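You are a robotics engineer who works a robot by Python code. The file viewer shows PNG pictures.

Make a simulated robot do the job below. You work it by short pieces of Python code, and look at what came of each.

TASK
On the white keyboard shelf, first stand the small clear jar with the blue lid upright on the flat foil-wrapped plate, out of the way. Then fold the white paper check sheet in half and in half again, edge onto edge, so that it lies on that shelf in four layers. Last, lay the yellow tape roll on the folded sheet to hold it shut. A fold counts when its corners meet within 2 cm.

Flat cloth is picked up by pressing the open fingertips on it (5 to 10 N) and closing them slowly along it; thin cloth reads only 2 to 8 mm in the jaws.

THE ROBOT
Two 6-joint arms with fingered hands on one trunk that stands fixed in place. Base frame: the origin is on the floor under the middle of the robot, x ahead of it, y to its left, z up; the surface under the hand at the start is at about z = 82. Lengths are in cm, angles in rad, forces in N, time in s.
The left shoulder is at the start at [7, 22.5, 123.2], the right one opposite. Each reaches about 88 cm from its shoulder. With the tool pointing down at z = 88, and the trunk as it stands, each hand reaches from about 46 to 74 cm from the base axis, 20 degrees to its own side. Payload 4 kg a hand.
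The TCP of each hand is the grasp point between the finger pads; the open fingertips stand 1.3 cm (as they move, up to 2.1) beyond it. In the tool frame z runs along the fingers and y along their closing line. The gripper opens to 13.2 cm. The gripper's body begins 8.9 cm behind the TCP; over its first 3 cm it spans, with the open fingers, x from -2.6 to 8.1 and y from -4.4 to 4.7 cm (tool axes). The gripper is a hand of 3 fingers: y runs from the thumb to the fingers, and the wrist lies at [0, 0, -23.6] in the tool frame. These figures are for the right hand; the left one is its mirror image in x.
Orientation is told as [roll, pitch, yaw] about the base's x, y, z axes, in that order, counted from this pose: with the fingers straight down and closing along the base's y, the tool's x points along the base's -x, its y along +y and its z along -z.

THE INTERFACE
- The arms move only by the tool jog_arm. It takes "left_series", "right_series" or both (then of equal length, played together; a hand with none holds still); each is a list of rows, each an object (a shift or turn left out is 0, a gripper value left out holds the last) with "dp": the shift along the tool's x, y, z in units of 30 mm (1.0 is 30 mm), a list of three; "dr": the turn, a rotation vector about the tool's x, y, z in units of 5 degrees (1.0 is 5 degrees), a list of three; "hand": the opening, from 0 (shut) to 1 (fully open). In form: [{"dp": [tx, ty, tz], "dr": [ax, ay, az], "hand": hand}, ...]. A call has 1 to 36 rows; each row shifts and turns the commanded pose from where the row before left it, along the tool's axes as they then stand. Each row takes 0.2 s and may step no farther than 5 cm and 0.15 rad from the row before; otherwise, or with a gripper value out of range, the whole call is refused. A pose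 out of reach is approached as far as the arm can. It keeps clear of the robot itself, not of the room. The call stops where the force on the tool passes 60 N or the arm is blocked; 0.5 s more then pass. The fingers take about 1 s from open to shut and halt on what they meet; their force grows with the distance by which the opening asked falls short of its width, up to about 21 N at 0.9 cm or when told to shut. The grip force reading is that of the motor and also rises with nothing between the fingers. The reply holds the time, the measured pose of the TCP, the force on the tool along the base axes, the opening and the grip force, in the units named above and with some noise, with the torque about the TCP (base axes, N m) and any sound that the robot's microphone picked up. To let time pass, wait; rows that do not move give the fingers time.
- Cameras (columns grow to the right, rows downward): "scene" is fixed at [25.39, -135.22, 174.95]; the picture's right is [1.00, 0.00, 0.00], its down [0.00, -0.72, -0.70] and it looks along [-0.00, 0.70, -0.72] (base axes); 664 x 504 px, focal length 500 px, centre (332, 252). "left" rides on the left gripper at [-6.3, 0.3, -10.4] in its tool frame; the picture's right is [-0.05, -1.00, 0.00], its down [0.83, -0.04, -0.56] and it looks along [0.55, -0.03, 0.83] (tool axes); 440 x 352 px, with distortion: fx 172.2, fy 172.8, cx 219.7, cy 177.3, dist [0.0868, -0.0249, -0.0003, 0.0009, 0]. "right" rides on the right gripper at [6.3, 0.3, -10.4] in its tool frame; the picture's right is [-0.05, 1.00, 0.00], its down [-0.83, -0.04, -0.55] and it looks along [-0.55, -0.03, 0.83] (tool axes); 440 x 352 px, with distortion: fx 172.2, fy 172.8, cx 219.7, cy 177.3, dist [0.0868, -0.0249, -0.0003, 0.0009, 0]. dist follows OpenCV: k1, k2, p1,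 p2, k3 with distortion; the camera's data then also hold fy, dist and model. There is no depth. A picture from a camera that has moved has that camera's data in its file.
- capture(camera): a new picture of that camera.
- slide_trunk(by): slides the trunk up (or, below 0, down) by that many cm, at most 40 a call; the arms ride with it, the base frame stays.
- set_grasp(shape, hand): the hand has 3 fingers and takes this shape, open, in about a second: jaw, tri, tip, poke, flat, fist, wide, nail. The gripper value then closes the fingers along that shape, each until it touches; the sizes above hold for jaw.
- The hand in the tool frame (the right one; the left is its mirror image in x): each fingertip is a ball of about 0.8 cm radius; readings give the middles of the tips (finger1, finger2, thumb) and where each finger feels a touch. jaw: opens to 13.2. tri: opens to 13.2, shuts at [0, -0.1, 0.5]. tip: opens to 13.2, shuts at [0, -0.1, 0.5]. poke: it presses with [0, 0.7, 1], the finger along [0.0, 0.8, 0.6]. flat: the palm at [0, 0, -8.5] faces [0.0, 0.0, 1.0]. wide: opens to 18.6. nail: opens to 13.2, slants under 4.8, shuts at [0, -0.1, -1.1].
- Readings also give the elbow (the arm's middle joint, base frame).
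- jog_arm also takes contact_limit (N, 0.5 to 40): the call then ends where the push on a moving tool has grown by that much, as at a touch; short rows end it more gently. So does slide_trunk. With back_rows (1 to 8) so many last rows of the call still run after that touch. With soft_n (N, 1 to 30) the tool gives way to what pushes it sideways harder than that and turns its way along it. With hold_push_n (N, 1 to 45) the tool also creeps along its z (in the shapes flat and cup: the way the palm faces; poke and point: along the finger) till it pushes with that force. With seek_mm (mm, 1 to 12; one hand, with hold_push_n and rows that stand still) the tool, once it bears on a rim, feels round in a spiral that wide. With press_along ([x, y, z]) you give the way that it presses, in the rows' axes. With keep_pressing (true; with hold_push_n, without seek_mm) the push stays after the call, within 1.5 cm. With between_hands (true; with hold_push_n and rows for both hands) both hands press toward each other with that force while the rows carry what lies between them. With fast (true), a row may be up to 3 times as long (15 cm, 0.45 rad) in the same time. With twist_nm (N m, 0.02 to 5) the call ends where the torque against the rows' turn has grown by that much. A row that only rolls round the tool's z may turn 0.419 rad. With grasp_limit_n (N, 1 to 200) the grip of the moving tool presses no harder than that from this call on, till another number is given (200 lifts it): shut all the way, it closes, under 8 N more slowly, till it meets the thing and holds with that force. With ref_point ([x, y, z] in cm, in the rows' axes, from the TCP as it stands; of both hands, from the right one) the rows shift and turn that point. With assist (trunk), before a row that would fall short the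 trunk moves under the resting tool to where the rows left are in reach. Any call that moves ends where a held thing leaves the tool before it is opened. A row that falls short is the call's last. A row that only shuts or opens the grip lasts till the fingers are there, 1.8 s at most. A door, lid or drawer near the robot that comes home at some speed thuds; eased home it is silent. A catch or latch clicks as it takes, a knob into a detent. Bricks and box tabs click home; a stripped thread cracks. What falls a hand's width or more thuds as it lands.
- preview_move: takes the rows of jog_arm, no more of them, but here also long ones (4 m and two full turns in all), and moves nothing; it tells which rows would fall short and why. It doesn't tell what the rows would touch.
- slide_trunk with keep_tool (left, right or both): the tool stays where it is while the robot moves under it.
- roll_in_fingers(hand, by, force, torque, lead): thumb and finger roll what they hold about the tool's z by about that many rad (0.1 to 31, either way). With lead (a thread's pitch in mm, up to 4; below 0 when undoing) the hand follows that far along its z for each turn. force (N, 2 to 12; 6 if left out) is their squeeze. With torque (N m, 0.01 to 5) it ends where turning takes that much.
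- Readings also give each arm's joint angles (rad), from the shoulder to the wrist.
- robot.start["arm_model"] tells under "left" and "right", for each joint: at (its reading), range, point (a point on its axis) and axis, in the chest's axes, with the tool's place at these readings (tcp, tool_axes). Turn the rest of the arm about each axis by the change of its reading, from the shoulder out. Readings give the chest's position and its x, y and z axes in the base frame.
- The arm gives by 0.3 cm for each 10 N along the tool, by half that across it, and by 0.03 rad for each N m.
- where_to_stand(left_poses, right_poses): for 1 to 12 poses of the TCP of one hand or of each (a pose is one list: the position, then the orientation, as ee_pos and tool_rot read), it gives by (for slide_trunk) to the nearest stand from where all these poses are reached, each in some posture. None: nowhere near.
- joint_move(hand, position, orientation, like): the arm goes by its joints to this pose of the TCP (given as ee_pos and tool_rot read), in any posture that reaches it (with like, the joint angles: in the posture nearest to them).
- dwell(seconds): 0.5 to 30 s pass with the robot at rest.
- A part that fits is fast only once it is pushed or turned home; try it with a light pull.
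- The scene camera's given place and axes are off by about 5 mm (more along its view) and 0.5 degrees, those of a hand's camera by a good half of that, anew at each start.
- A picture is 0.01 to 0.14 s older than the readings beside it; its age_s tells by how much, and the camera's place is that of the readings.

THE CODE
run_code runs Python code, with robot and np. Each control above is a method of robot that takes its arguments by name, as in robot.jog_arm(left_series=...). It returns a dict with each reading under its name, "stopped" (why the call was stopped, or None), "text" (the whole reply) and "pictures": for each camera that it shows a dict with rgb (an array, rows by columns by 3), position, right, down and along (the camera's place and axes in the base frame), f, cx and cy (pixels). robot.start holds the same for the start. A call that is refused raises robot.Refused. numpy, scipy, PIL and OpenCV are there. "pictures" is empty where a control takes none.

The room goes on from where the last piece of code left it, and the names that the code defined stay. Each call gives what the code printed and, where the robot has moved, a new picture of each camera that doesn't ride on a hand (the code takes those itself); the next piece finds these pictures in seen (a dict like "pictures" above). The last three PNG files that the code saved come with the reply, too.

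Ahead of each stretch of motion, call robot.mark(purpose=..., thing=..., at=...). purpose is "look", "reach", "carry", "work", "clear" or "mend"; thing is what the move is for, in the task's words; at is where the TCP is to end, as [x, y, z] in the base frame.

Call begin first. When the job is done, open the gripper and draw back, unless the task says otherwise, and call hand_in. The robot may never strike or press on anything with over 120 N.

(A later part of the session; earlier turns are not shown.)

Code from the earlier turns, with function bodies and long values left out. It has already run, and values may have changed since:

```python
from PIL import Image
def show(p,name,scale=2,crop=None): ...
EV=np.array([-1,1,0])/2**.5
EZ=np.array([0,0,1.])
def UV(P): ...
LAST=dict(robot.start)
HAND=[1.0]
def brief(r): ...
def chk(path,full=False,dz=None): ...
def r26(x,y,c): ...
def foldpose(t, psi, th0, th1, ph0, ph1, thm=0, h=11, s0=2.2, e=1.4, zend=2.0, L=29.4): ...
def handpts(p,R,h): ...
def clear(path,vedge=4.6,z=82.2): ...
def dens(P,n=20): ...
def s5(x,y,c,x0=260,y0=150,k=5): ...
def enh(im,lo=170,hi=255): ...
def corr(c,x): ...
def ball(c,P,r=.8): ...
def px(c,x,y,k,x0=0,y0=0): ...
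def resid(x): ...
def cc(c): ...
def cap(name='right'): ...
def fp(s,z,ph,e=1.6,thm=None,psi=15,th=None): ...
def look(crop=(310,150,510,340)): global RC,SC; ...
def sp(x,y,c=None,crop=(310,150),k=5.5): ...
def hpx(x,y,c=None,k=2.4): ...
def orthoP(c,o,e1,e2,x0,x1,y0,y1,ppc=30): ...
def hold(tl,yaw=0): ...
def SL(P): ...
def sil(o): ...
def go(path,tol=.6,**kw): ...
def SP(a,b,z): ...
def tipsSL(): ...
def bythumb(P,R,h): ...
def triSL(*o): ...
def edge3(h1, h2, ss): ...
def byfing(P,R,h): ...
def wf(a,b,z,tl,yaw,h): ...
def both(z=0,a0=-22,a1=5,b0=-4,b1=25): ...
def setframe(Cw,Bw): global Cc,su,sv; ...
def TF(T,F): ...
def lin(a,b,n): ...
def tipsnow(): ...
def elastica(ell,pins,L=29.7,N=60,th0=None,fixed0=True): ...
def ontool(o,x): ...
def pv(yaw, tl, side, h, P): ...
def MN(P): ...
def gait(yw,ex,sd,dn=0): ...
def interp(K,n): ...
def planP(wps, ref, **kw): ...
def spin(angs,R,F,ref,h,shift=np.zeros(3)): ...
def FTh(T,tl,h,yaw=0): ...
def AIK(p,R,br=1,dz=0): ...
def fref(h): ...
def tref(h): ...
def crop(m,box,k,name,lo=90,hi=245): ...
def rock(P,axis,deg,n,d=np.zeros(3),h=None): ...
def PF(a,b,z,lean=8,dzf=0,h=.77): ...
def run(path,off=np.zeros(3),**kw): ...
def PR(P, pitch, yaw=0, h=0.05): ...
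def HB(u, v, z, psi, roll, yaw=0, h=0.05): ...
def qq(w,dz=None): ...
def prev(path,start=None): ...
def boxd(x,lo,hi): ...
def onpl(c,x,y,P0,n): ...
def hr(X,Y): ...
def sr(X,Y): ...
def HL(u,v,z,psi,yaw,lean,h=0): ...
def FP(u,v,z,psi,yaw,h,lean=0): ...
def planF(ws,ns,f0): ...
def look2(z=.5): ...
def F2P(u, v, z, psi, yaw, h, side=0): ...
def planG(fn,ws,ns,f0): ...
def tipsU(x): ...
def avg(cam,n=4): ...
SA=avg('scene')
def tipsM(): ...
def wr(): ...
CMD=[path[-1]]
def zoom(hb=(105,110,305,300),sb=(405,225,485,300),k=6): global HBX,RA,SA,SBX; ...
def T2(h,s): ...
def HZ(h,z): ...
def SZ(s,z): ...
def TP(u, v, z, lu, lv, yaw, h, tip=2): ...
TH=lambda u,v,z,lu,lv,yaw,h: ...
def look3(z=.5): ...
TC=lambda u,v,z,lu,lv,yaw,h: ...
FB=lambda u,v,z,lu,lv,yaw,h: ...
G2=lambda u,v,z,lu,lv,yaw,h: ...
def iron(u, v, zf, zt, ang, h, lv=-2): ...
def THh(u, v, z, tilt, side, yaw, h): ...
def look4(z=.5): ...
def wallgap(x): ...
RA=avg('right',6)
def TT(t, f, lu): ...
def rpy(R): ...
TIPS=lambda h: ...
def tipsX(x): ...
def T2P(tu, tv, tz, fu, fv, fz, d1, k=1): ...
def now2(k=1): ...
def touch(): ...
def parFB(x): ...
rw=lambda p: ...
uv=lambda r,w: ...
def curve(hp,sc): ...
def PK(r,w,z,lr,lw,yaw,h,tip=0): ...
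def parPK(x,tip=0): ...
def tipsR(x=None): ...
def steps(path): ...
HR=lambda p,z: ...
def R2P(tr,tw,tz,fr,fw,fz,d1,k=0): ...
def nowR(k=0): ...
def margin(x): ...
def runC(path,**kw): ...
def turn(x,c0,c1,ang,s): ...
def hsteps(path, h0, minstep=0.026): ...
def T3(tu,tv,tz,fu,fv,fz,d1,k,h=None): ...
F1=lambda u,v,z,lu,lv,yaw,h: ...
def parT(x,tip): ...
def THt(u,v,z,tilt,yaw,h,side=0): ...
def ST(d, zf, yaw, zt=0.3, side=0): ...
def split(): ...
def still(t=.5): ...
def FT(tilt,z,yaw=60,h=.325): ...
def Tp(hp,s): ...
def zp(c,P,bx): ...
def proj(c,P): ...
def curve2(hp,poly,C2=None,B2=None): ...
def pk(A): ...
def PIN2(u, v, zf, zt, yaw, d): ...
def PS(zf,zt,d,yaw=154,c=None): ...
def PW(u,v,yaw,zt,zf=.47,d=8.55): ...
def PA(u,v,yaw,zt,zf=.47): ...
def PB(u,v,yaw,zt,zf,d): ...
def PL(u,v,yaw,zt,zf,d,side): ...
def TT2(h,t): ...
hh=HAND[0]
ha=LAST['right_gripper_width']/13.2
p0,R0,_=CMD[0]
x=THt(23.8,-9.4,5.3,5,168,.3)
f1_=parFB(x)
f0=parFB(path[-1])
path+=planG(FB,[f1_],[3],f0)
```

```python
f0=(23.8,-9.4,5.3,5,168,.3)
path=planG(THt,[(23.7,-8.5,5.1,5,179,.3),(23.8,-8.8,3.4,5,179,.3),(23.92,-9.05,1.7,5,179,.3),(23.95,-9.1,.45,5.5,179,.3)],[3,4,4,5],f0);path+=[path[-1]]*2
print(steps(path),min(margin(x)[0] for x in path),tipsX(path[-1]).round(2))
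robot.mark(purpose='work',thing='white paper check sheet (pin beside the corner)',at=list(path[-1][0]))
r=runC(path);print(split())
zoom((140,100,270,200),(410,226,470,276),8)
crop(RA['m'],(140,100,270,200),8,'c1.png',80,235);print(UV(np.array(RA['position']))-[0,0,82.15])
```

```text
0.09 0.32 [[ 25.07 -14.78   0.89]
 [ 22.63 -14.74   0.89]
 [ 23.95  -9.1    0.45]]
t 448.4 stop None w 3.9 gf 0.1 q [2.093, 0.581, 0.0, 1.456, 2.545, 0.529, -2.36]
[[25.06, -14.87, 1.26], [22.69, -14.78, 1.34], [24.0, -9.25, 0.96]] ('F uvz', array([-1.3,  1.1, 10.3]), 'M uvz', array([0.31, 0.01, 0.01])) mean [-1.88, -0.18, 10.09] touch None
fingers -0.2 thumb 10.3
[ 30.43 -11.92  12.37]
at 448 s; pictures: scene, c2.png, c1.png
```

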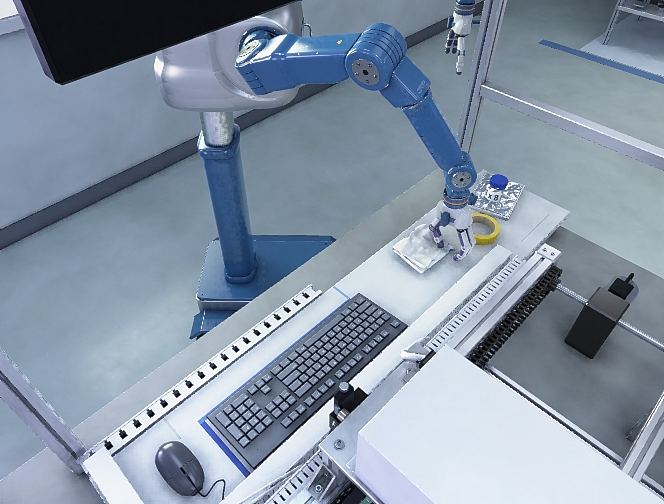

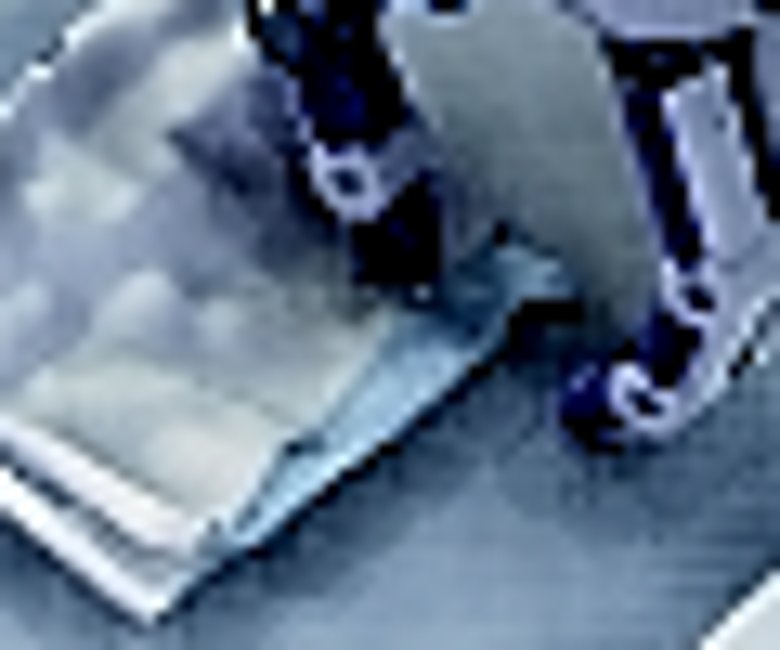

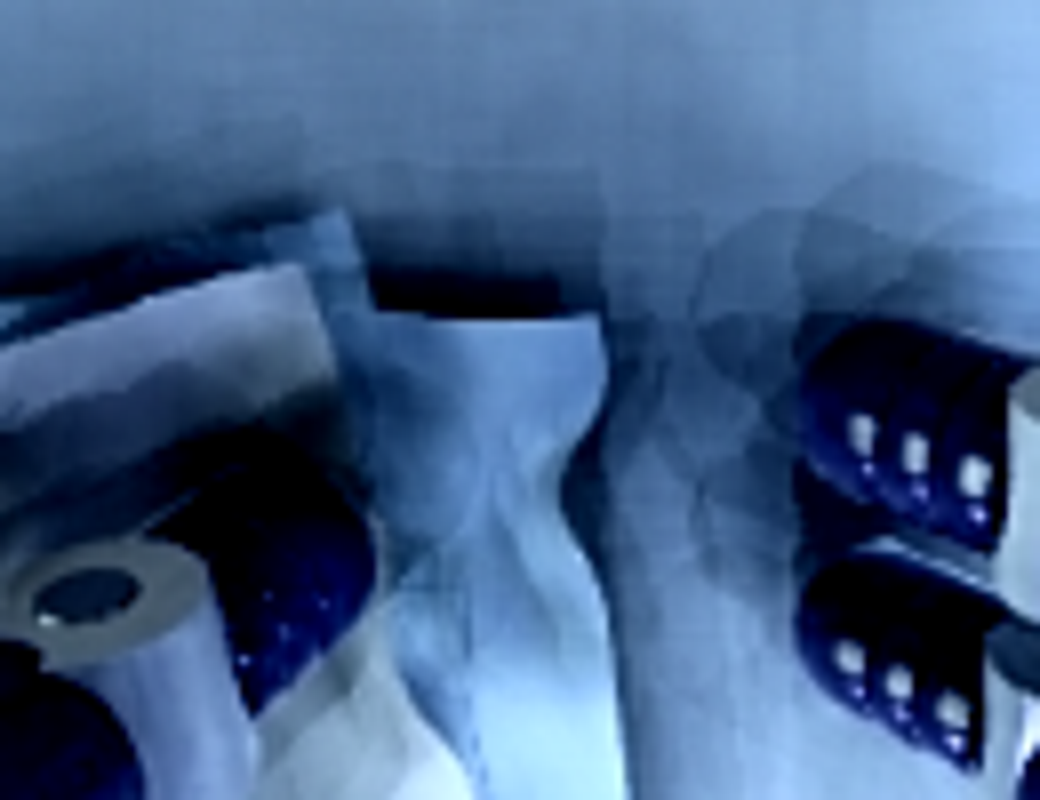

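```python
for n,h in [('D',(297,263)),('Dp',(598,315)),('A',(342,208)),('notch',(560,485)),('L3e',(615,660))]: print(n,[HZ(h,z).tolist() for z in (0,.5,1,1.5,2)])
print(curve([(598,315),(606,375),(560,485),(605,590),(615,660),(628,795)],[(578,292),(545,292),(512,315),(505,345),(440,395),(330,480),(240,555)]))
```

```text
D [[26.4, -9.6], [26.5, -9.7], [26.7, -9.8], [26.9, -9.9], [27.0, -10.0]]
Dp [[25.6, -12.3], [25.8, -12.3], [26.0, -12.2], [26.2, -12.2], [26.4, -12.2]]
A [[26.8, -10.1], [27.0, -10.2], [27.1, -10.3], [27.3, -10.3], [27.4, -10.4]]
notch [[23.9, -11.7], [24.2, -11.7], [24.4, -11.8], [24.7, -11.8], [25.0, -11.8]]
L3e [[21.7, -12.1], [22.1, -12.1], [22.4, -12.1], [22.8, -12.1], [23.1, -12.1]]
[([25.8, -12.1, 0.5], 0.14), ([25.4, -12.2, 0.9], 0.05), ([24.5, -11.8, 1.0], 0.01), ([23.7, -12.1, 1.7], 0.0), ([23.0, -12.1, 1.8], 0.0), ([20.9, -12.1, 1.3], 0.01)]
at 448 s; pictures: none, as the robot has not moved
```

```python
PIN=[23.95,-9.1]
path=[ST(d,zf,179,.45) for d,zf in ((5.0,1.35),(4.4,1.8),(3.8,2.1),(3.2,2.1))];path+=[path[-1]]*3
print([round(x[2],3) for x in path],steps(path),min(margin(x)[0] for x in path))
robot.mark(purpose='work',thing='white paper check sheet (tuck the overhanging strip)',at=list(path[-1][0]))
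print(steps([CMD[0]]+path))
r=runC(path,grasp_limit_n=8);print(split())
zoom((150,100,280,200),(410,226,470,276),8)
crop(RA['m'],(150,100,280,200),8,'c1.png',70,225);print(UV(np.array(RA['position']))-[0,0,82.15])
```

```text
[np.float64(0.255), np.float64(0.218), np.float64(0.184), np.float64(0.142), np.float64(0.142), np.float64(0.142), np.float64(0.142)] 0.121 0.66
0.121
t 450.3 stop None w 1.85 gf 0.1 q [2.157, 0.545, 0.0, 1.854, 0.958, 0.501, -0.745]
[[24.97, -12.4, 2.3], [22.63, -12.46, 2.34], [23.87, -9.48, 0.83]] ('F uvz', array([-1. , -0.3,  7. ]), 'M uvz', array([ 0.05, -0.01, -0.01])) mean [-0.48, 0.21, 5.04] touch None
fingers 0.6 thumb 4.4
[30.39 -6.16 11.5 ]
at 450 s; pictures: scene, c2.png, c1.png
```

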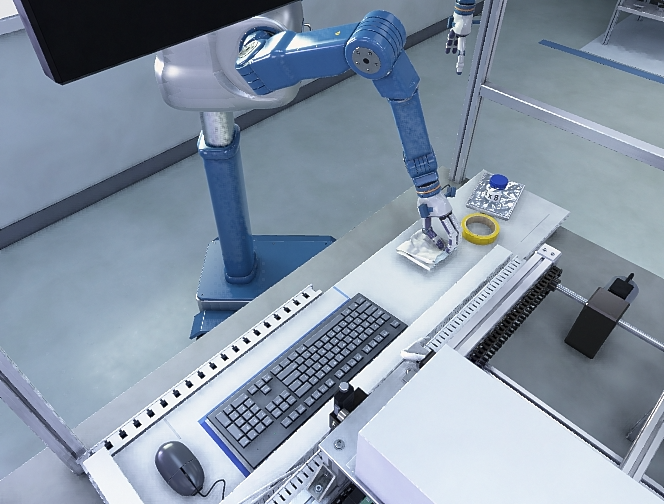

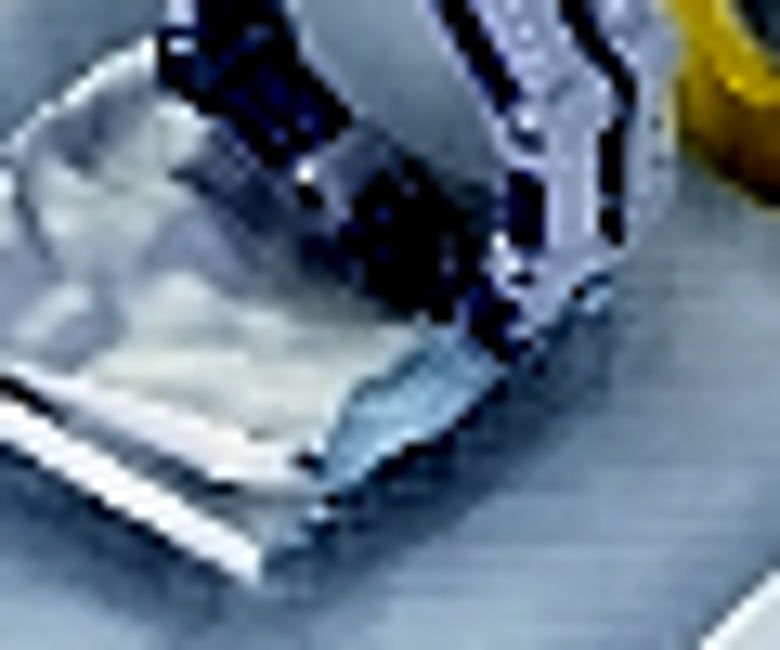

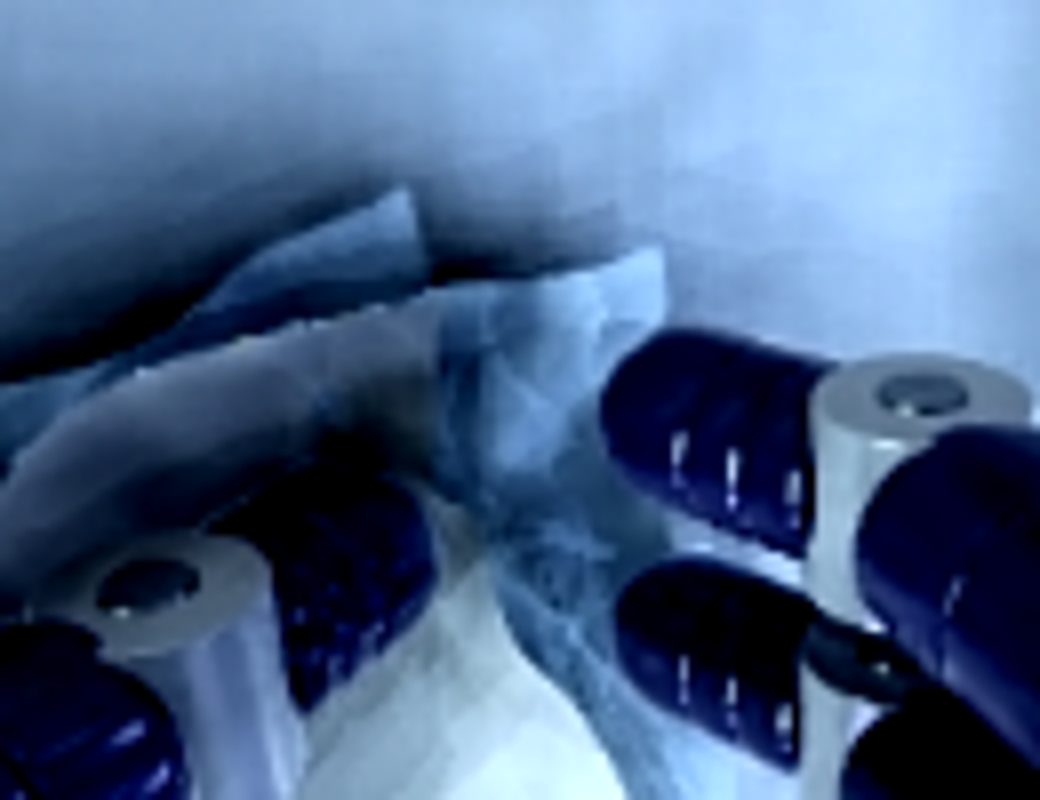

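```python
for n,h in [('D',(437,290)),('Dp',(660,248)),('A',(405,187)),('e',(668,520)),('L3e',(770,790))]: print(n,[HZ(h,z).tolist() for z in (0,.5,1,1.5,2)])
print(T2((660,248),(610,300)))
```

```text
D [[25.8, -10.8], [26.0, -10.6], [26.2, -10.4], [26.4, -10.2], [26.6, -10.0]]
Dp [[25.6, -13.2], [25.8, -12.9], [26.0, -12.6], [26.2, -12.3], [26.5, -12.0]]
A [[26.8, -10.6], [26.9, -10.4], [27.1, -10.2], [27.2, -10.0], [27.4, -9.8]]
e [[22.5, -13.2], [22.9, -12.9], [23.2, -12.6], [23.5, -12.3], [23.9, -12.0]]
L3e [[17.8, -14.7], [18.3, -14.3], [18.9, -14.0], [19.4, -13.6], [20.0, -13.2]]
(array([ 25.9, -12.7,   0.7]), 0.07)
at 450 s; pictures: none, as the robot has not moved
```

```python
def S3(h,zf,zt=.45,yaw=179):
    y=13.2*h+1.72;t=np.degrees(np.arcsin((zf-zt+.1)/y));return THt(PIN[0],PIN[1],zt,t,yaw,h)
h0=CMD[0][2]
path=[S3(h,zf) for h,zf in ((h0,1.7),(.096,1.25),(.096,.95),(.096,.68),(.096,.48),(.096,.36))];path+=[path[-1]]*2
print(steps([CMD[0]]+path),[np.round(tipsX(x)[0,1:],2).tolist() for x in path],min(margin(x)[0] for x in path))
r=runC(path);print(split())
zoom((150,100,280,200),(410,226,470,276),8)
crop(RA['m'],(150,100,280,200),8,'c1.png',60,215);print(UV(np.array(RA['position']))-[0,0,82.15])
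```

```text
0.116 [[-12.5, 1.71], [-12.0, 1.25], [-12.07, 0.95], [-12.1, 0.68], [-12.11, 0.48], [-12.11, 0.36], [-12.11, 0.36], [-12.11, 0.36]] 0.17
t 452.1 stop None w 0.95 gf 0.6 q [2.073, 0.578, 0.0, 1.421, 2.679, 0.6, -2.478]
[[25.18, -11.97, 0.82], [22.71, -12.05, 0.68], [23.99, -10.01, 0.91]] ('F uvz', array([-2.3, -0.9,  9.6]), 'M uvz', array([-0.01,  0.04,  0.03])) mean [-0.58, -1.85, 8.89] touch None
fingers 3.8 thumb 5.1
[ 30.42 -11.72  11.89]
at 452 s; pictures: scene, c2.png, c1.png
```

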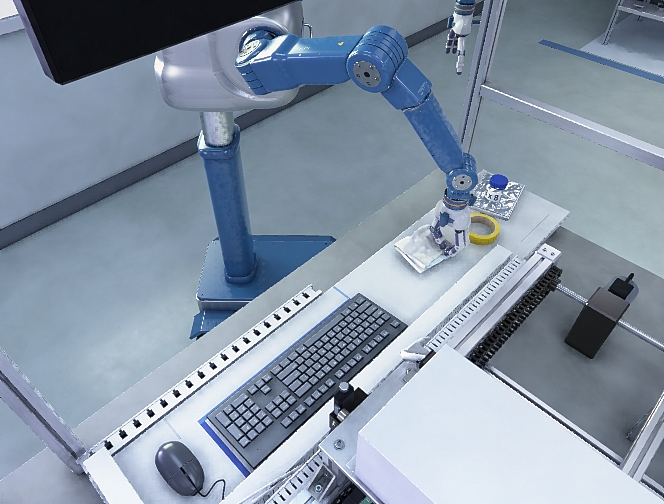

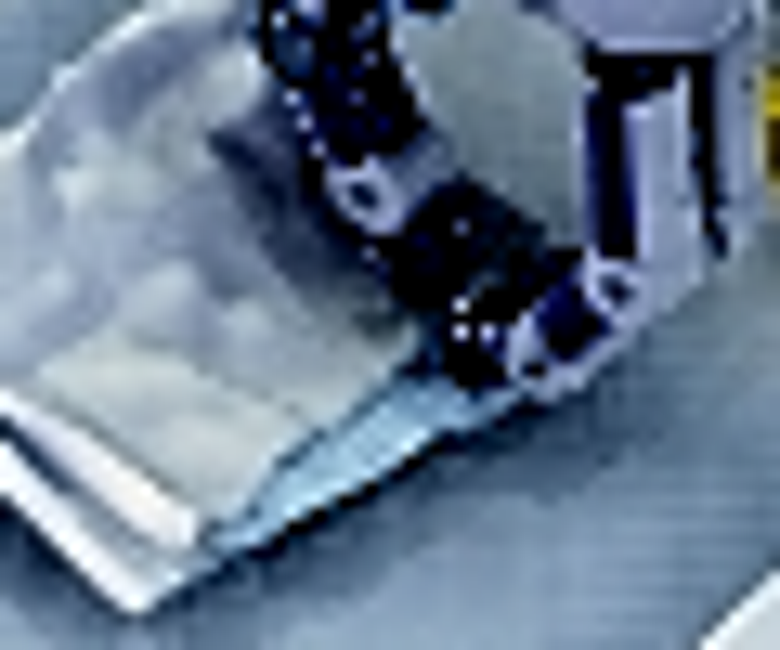

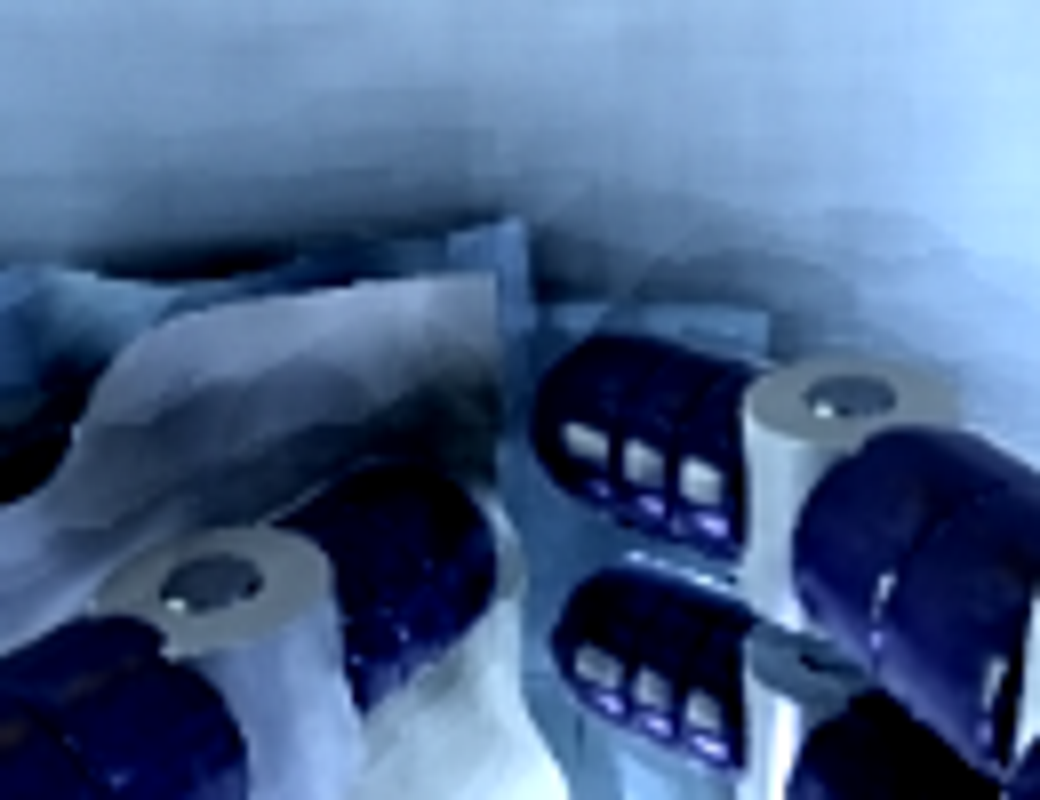

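```python
for n,h in [('D',(492,275)),('Dp',(768,312)),('A',(520,218))]: print(n,[HZ(h,z).tolist() for z in (0,.5,1)])
PIN=[23.95,-9.3]
path=[S3(.145,.5),S3(.145,.5),S3(.145,.45),S3(.145,.4),S3(.145,.4)]
print(steps([CMD[0]]+path))
r=runC(path);print(split())
zoom((150,100,280,200),(410,226,470,276),8)
crop(RA['m'],(150,100,280,200),8,'c1.png',60,215);print(UV(np.array(RA['position']))-[0,0,82.15])
```

```text
D [[26.2, -10.9], [26.4, -11.0], [26.6, -11.0]]
Dp [[25.7, -13.4], [25.9, -13.3], [26.1, -13.2]]
A [[26.7, -11.2], [26.8, -11.2], [27.0, -11.3]]
0.038
t 453.6 stop None w 2.19 gf 6.9 q [2.068, 0.576, 0.0, 1.408, 2.677, 0.6, -2.48]
[[25.1, -13.15, 0.75], [22.72, -13.19, 0.66], [24.0, -9.39, 0.81]] ('F uvz', array([ 0.6, -2.4,  9.1]), 'M uvz', array([0.09, 0.02, 0.  ])) mean None touch [-, [-1.31, 1.79, 1.51], -]
fingers 1.4 thumb 7.7
[ 30.47 -12.03  11.99]
at 454 s; pictures: scene, c2.png, c1.png
```

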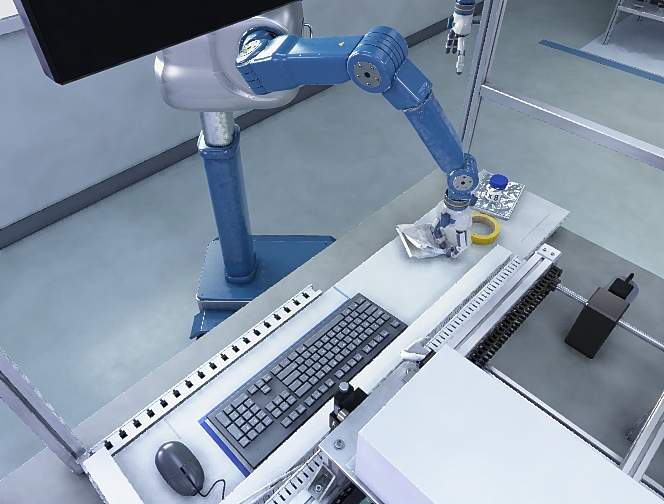

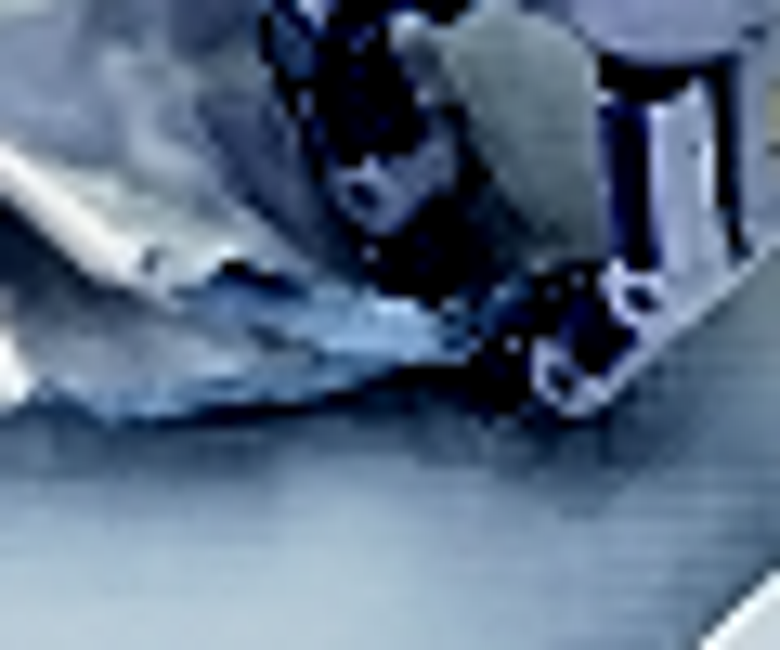

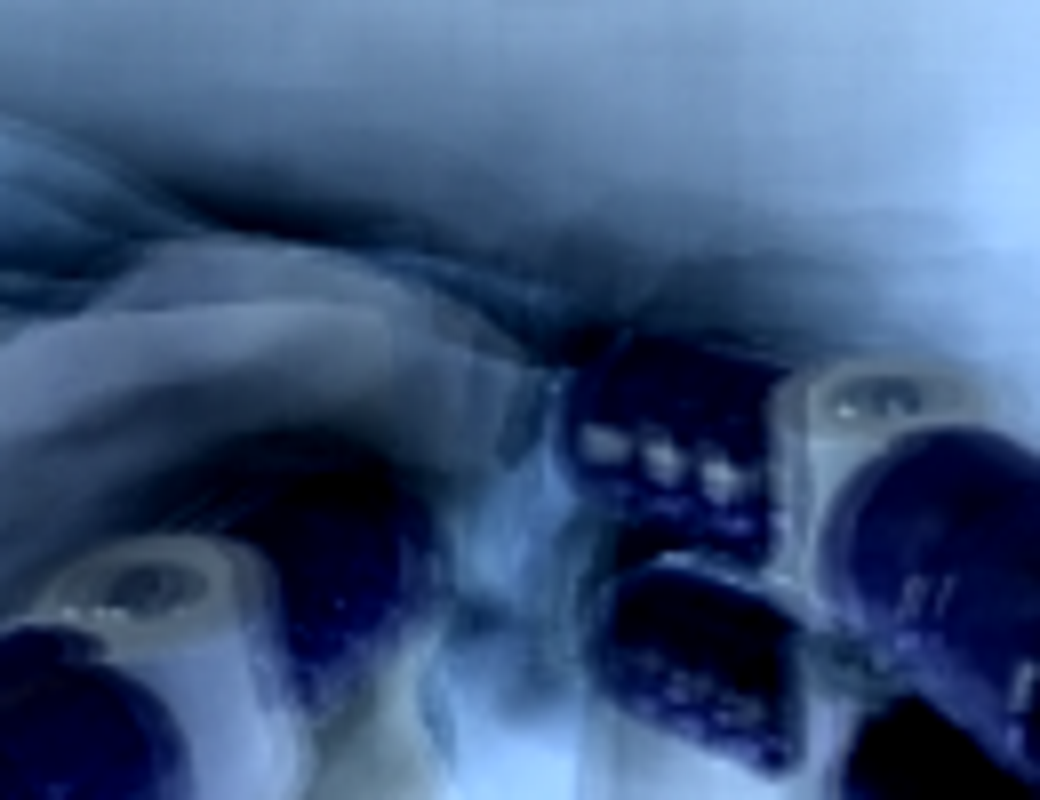

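```python
still(.5)
look4(.5)
zoom((150,100,280,200),(410,226,470,276),8)
crop(RA['m'],(150,100,280,200),8,'c1.png',50,205);show(RA,'r1.png',2.4);show(SA,'s.png',5.5,(310,150,510,340));print(UV(np.array(RA['position']))-[0,0,82.15])
```

```text
t 455.0 w 1.56 [[1.2, 1.29, 0.53], [-1.1, 1.45, 0.52], [-0.03, -1.29, 0.2]]
[[25.07, -12.56, 0.71], [22.77, -12.69, 0.72], [23.88, -9.96, 0.98]] ('F uvz', array([-0.2,  0.8,  8.2]), 'M uvz', array([ 0.13, -0.  ,  0.01])) fingers -0.7 thumb 8.9
[ 30.36 -12.08  11.88]
at 455 s; pictures: scene, c1.png, r1.png, s.png
```

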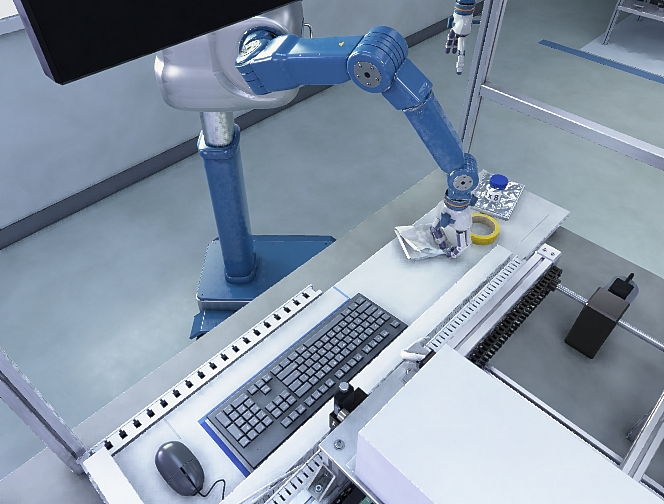

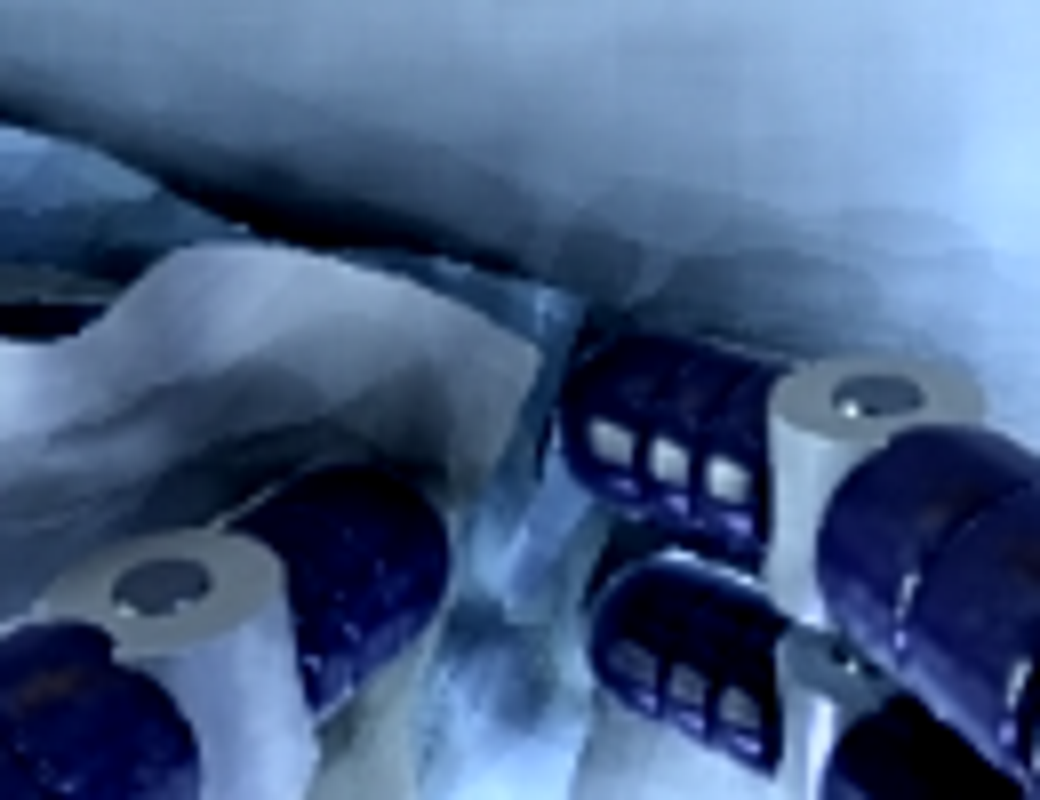

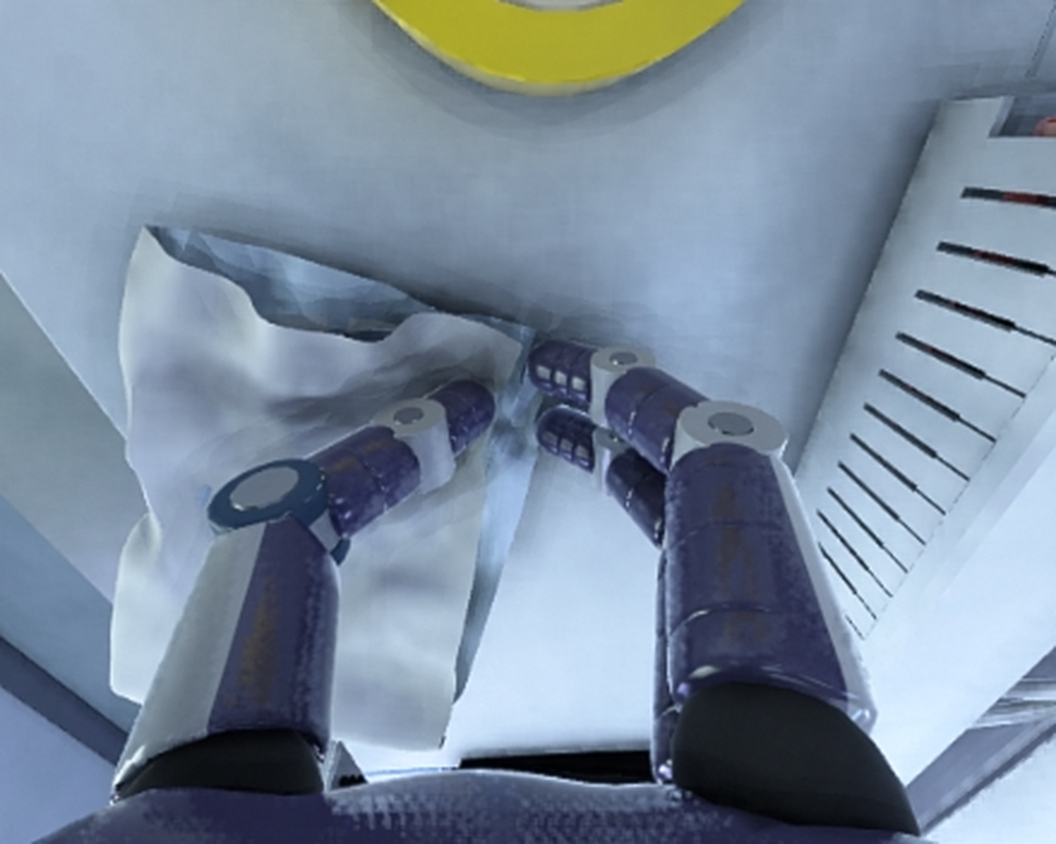

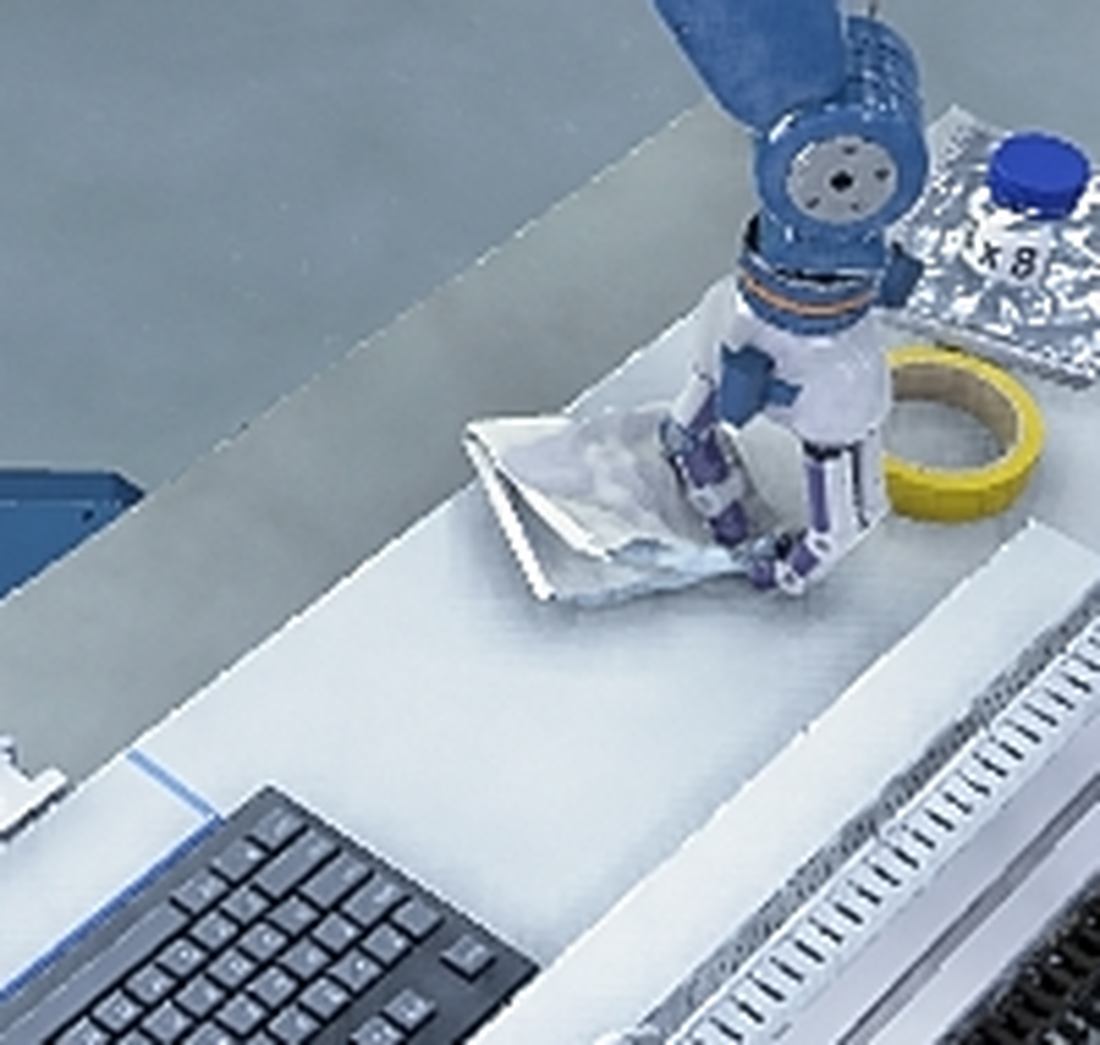

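```python
zoom((195,125,250,205),(432,238,462,266),12)
crop(RA['m'],(195,125,250,205),12,'c1.png',40,190)
crop(SA['m'],(432,238,462,266),26,'c2.png',40,230)
```

```text
at 455 s; pictures: c1.png, c2.png
```

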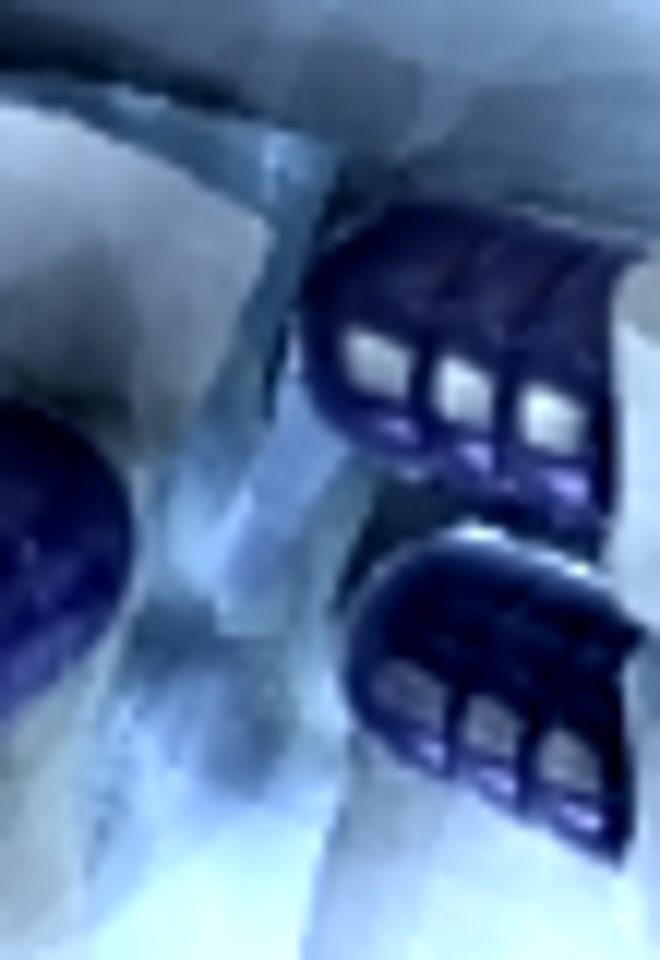

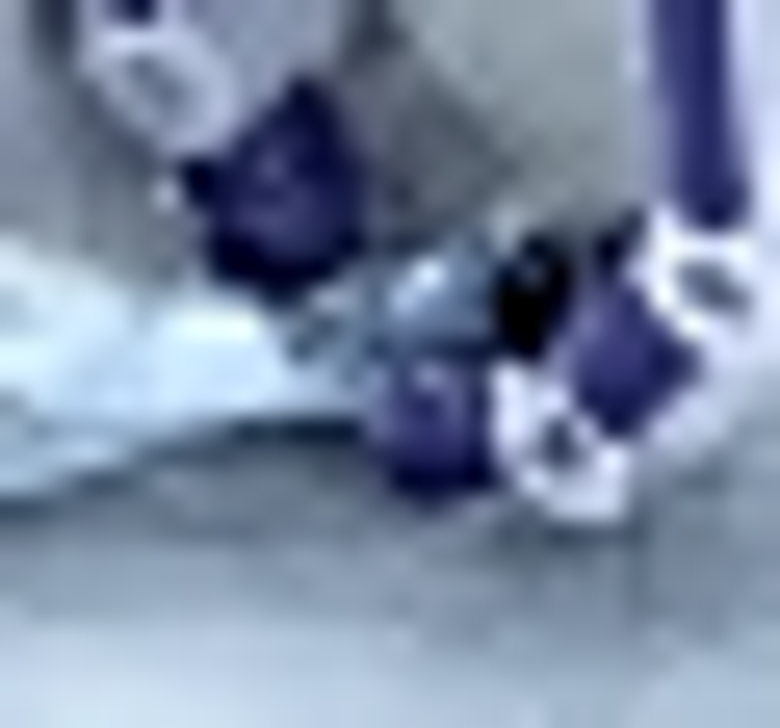

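```python
x=S3(.145,.33)
path=[(x[0],x[1],0.0)]*4
r=runC(path,grasp_limit_n=10);print(split(),LAST['right_fingertips'])
zoom((150,100,280,200),(410,226,470,276),8)
crop(RA['m'],(150,100,280,200),8,'c1.png',40,200);show(RA,'r1.png',2.4);show(SA,'s.png',5.5,(310,150,510,340));print(UV(np.array(RA['position']))-[0,0,82.15])
```

```text
t 456.3 stop None w 1.0 gf 10.6 q [2.058, 0.578, 0.0, 1.386, 2.721, 0.625, -2.522]
[[24.99, -12.04, 0.77], [22.68, -12.22, 0.71], [23.88, -10.27, 0.9]] ('F uvz', array([0.6, 0.6, 7.6]), 'M uvz', array([0.09, 0.01, 0.  ])) mean [-0.05, 0.25, 7.68] touch [-, [-1.51, 0.81, 1.29], -]
fingers -0.7 thumb 8.4 [[1.1, 0.77, 0.32], [-1.21, 0.98, 0.36], [-0.04, -0.99, 0.18]]
[ 30.44 -12.29  11.93]
at 457 s; pictures: scene, c1.png, r1.png, s.png
```

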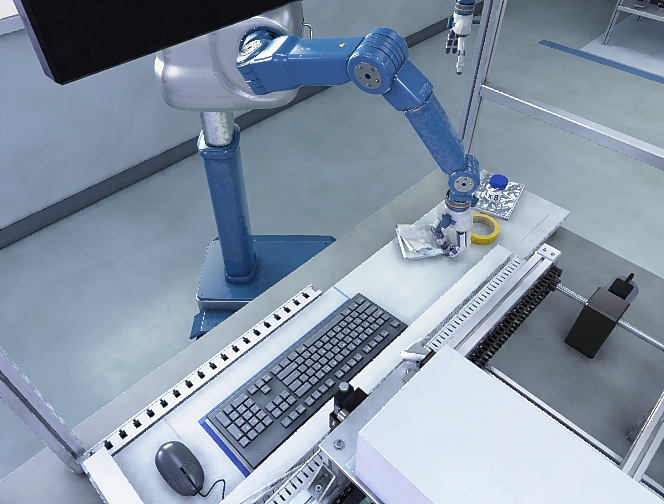

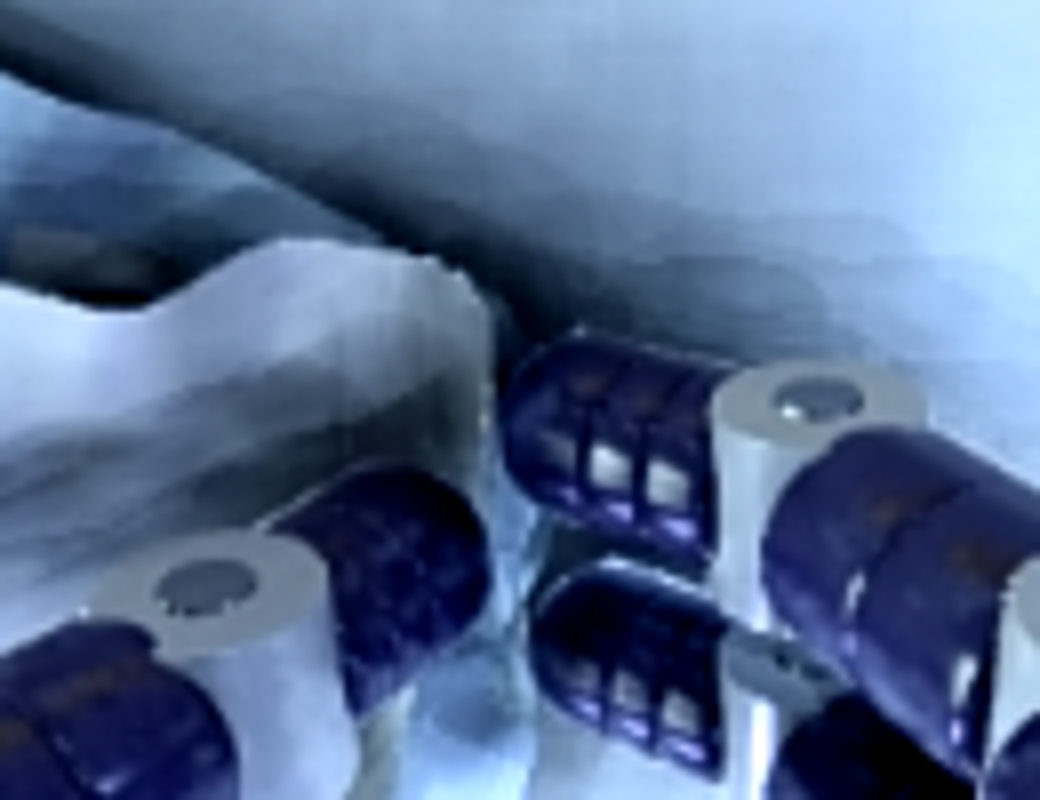

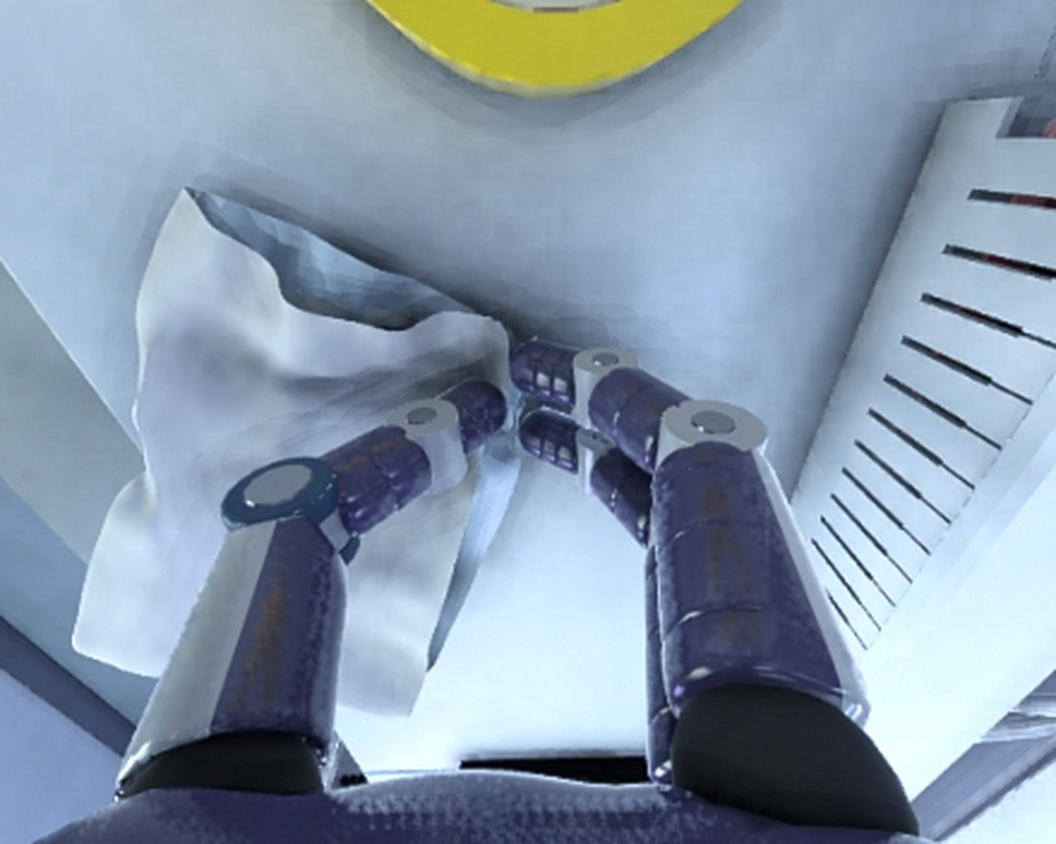

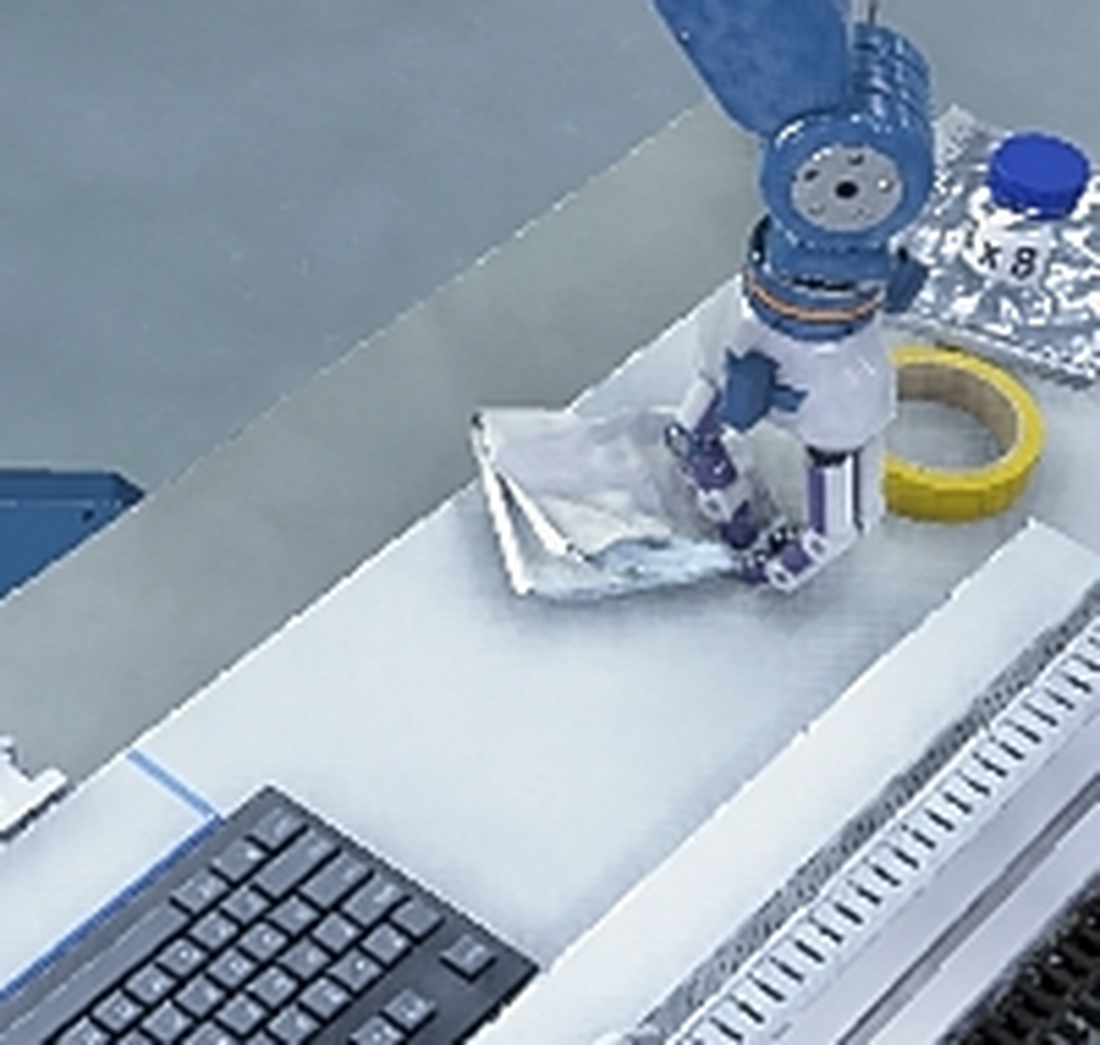

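```python
import inspect
look4(.5);zoom((140,100,270,200),(410,226,470,276),8)
print(tipsM(),wr())
import shutil
Image.open('r1.png').save('r1b.png')
```

```text
[[24.99, -12.04, 0.77], [22.68, -12.22, 0.71], [23.88, -10.27, 0.9]] ('F uvz', array([0.6, 0.6, 7.6]), 'M uvz', array([0.09, 0.01, 0.  ]))
at 457 s; pictures: c1.png, c2.png, r1b.png
```

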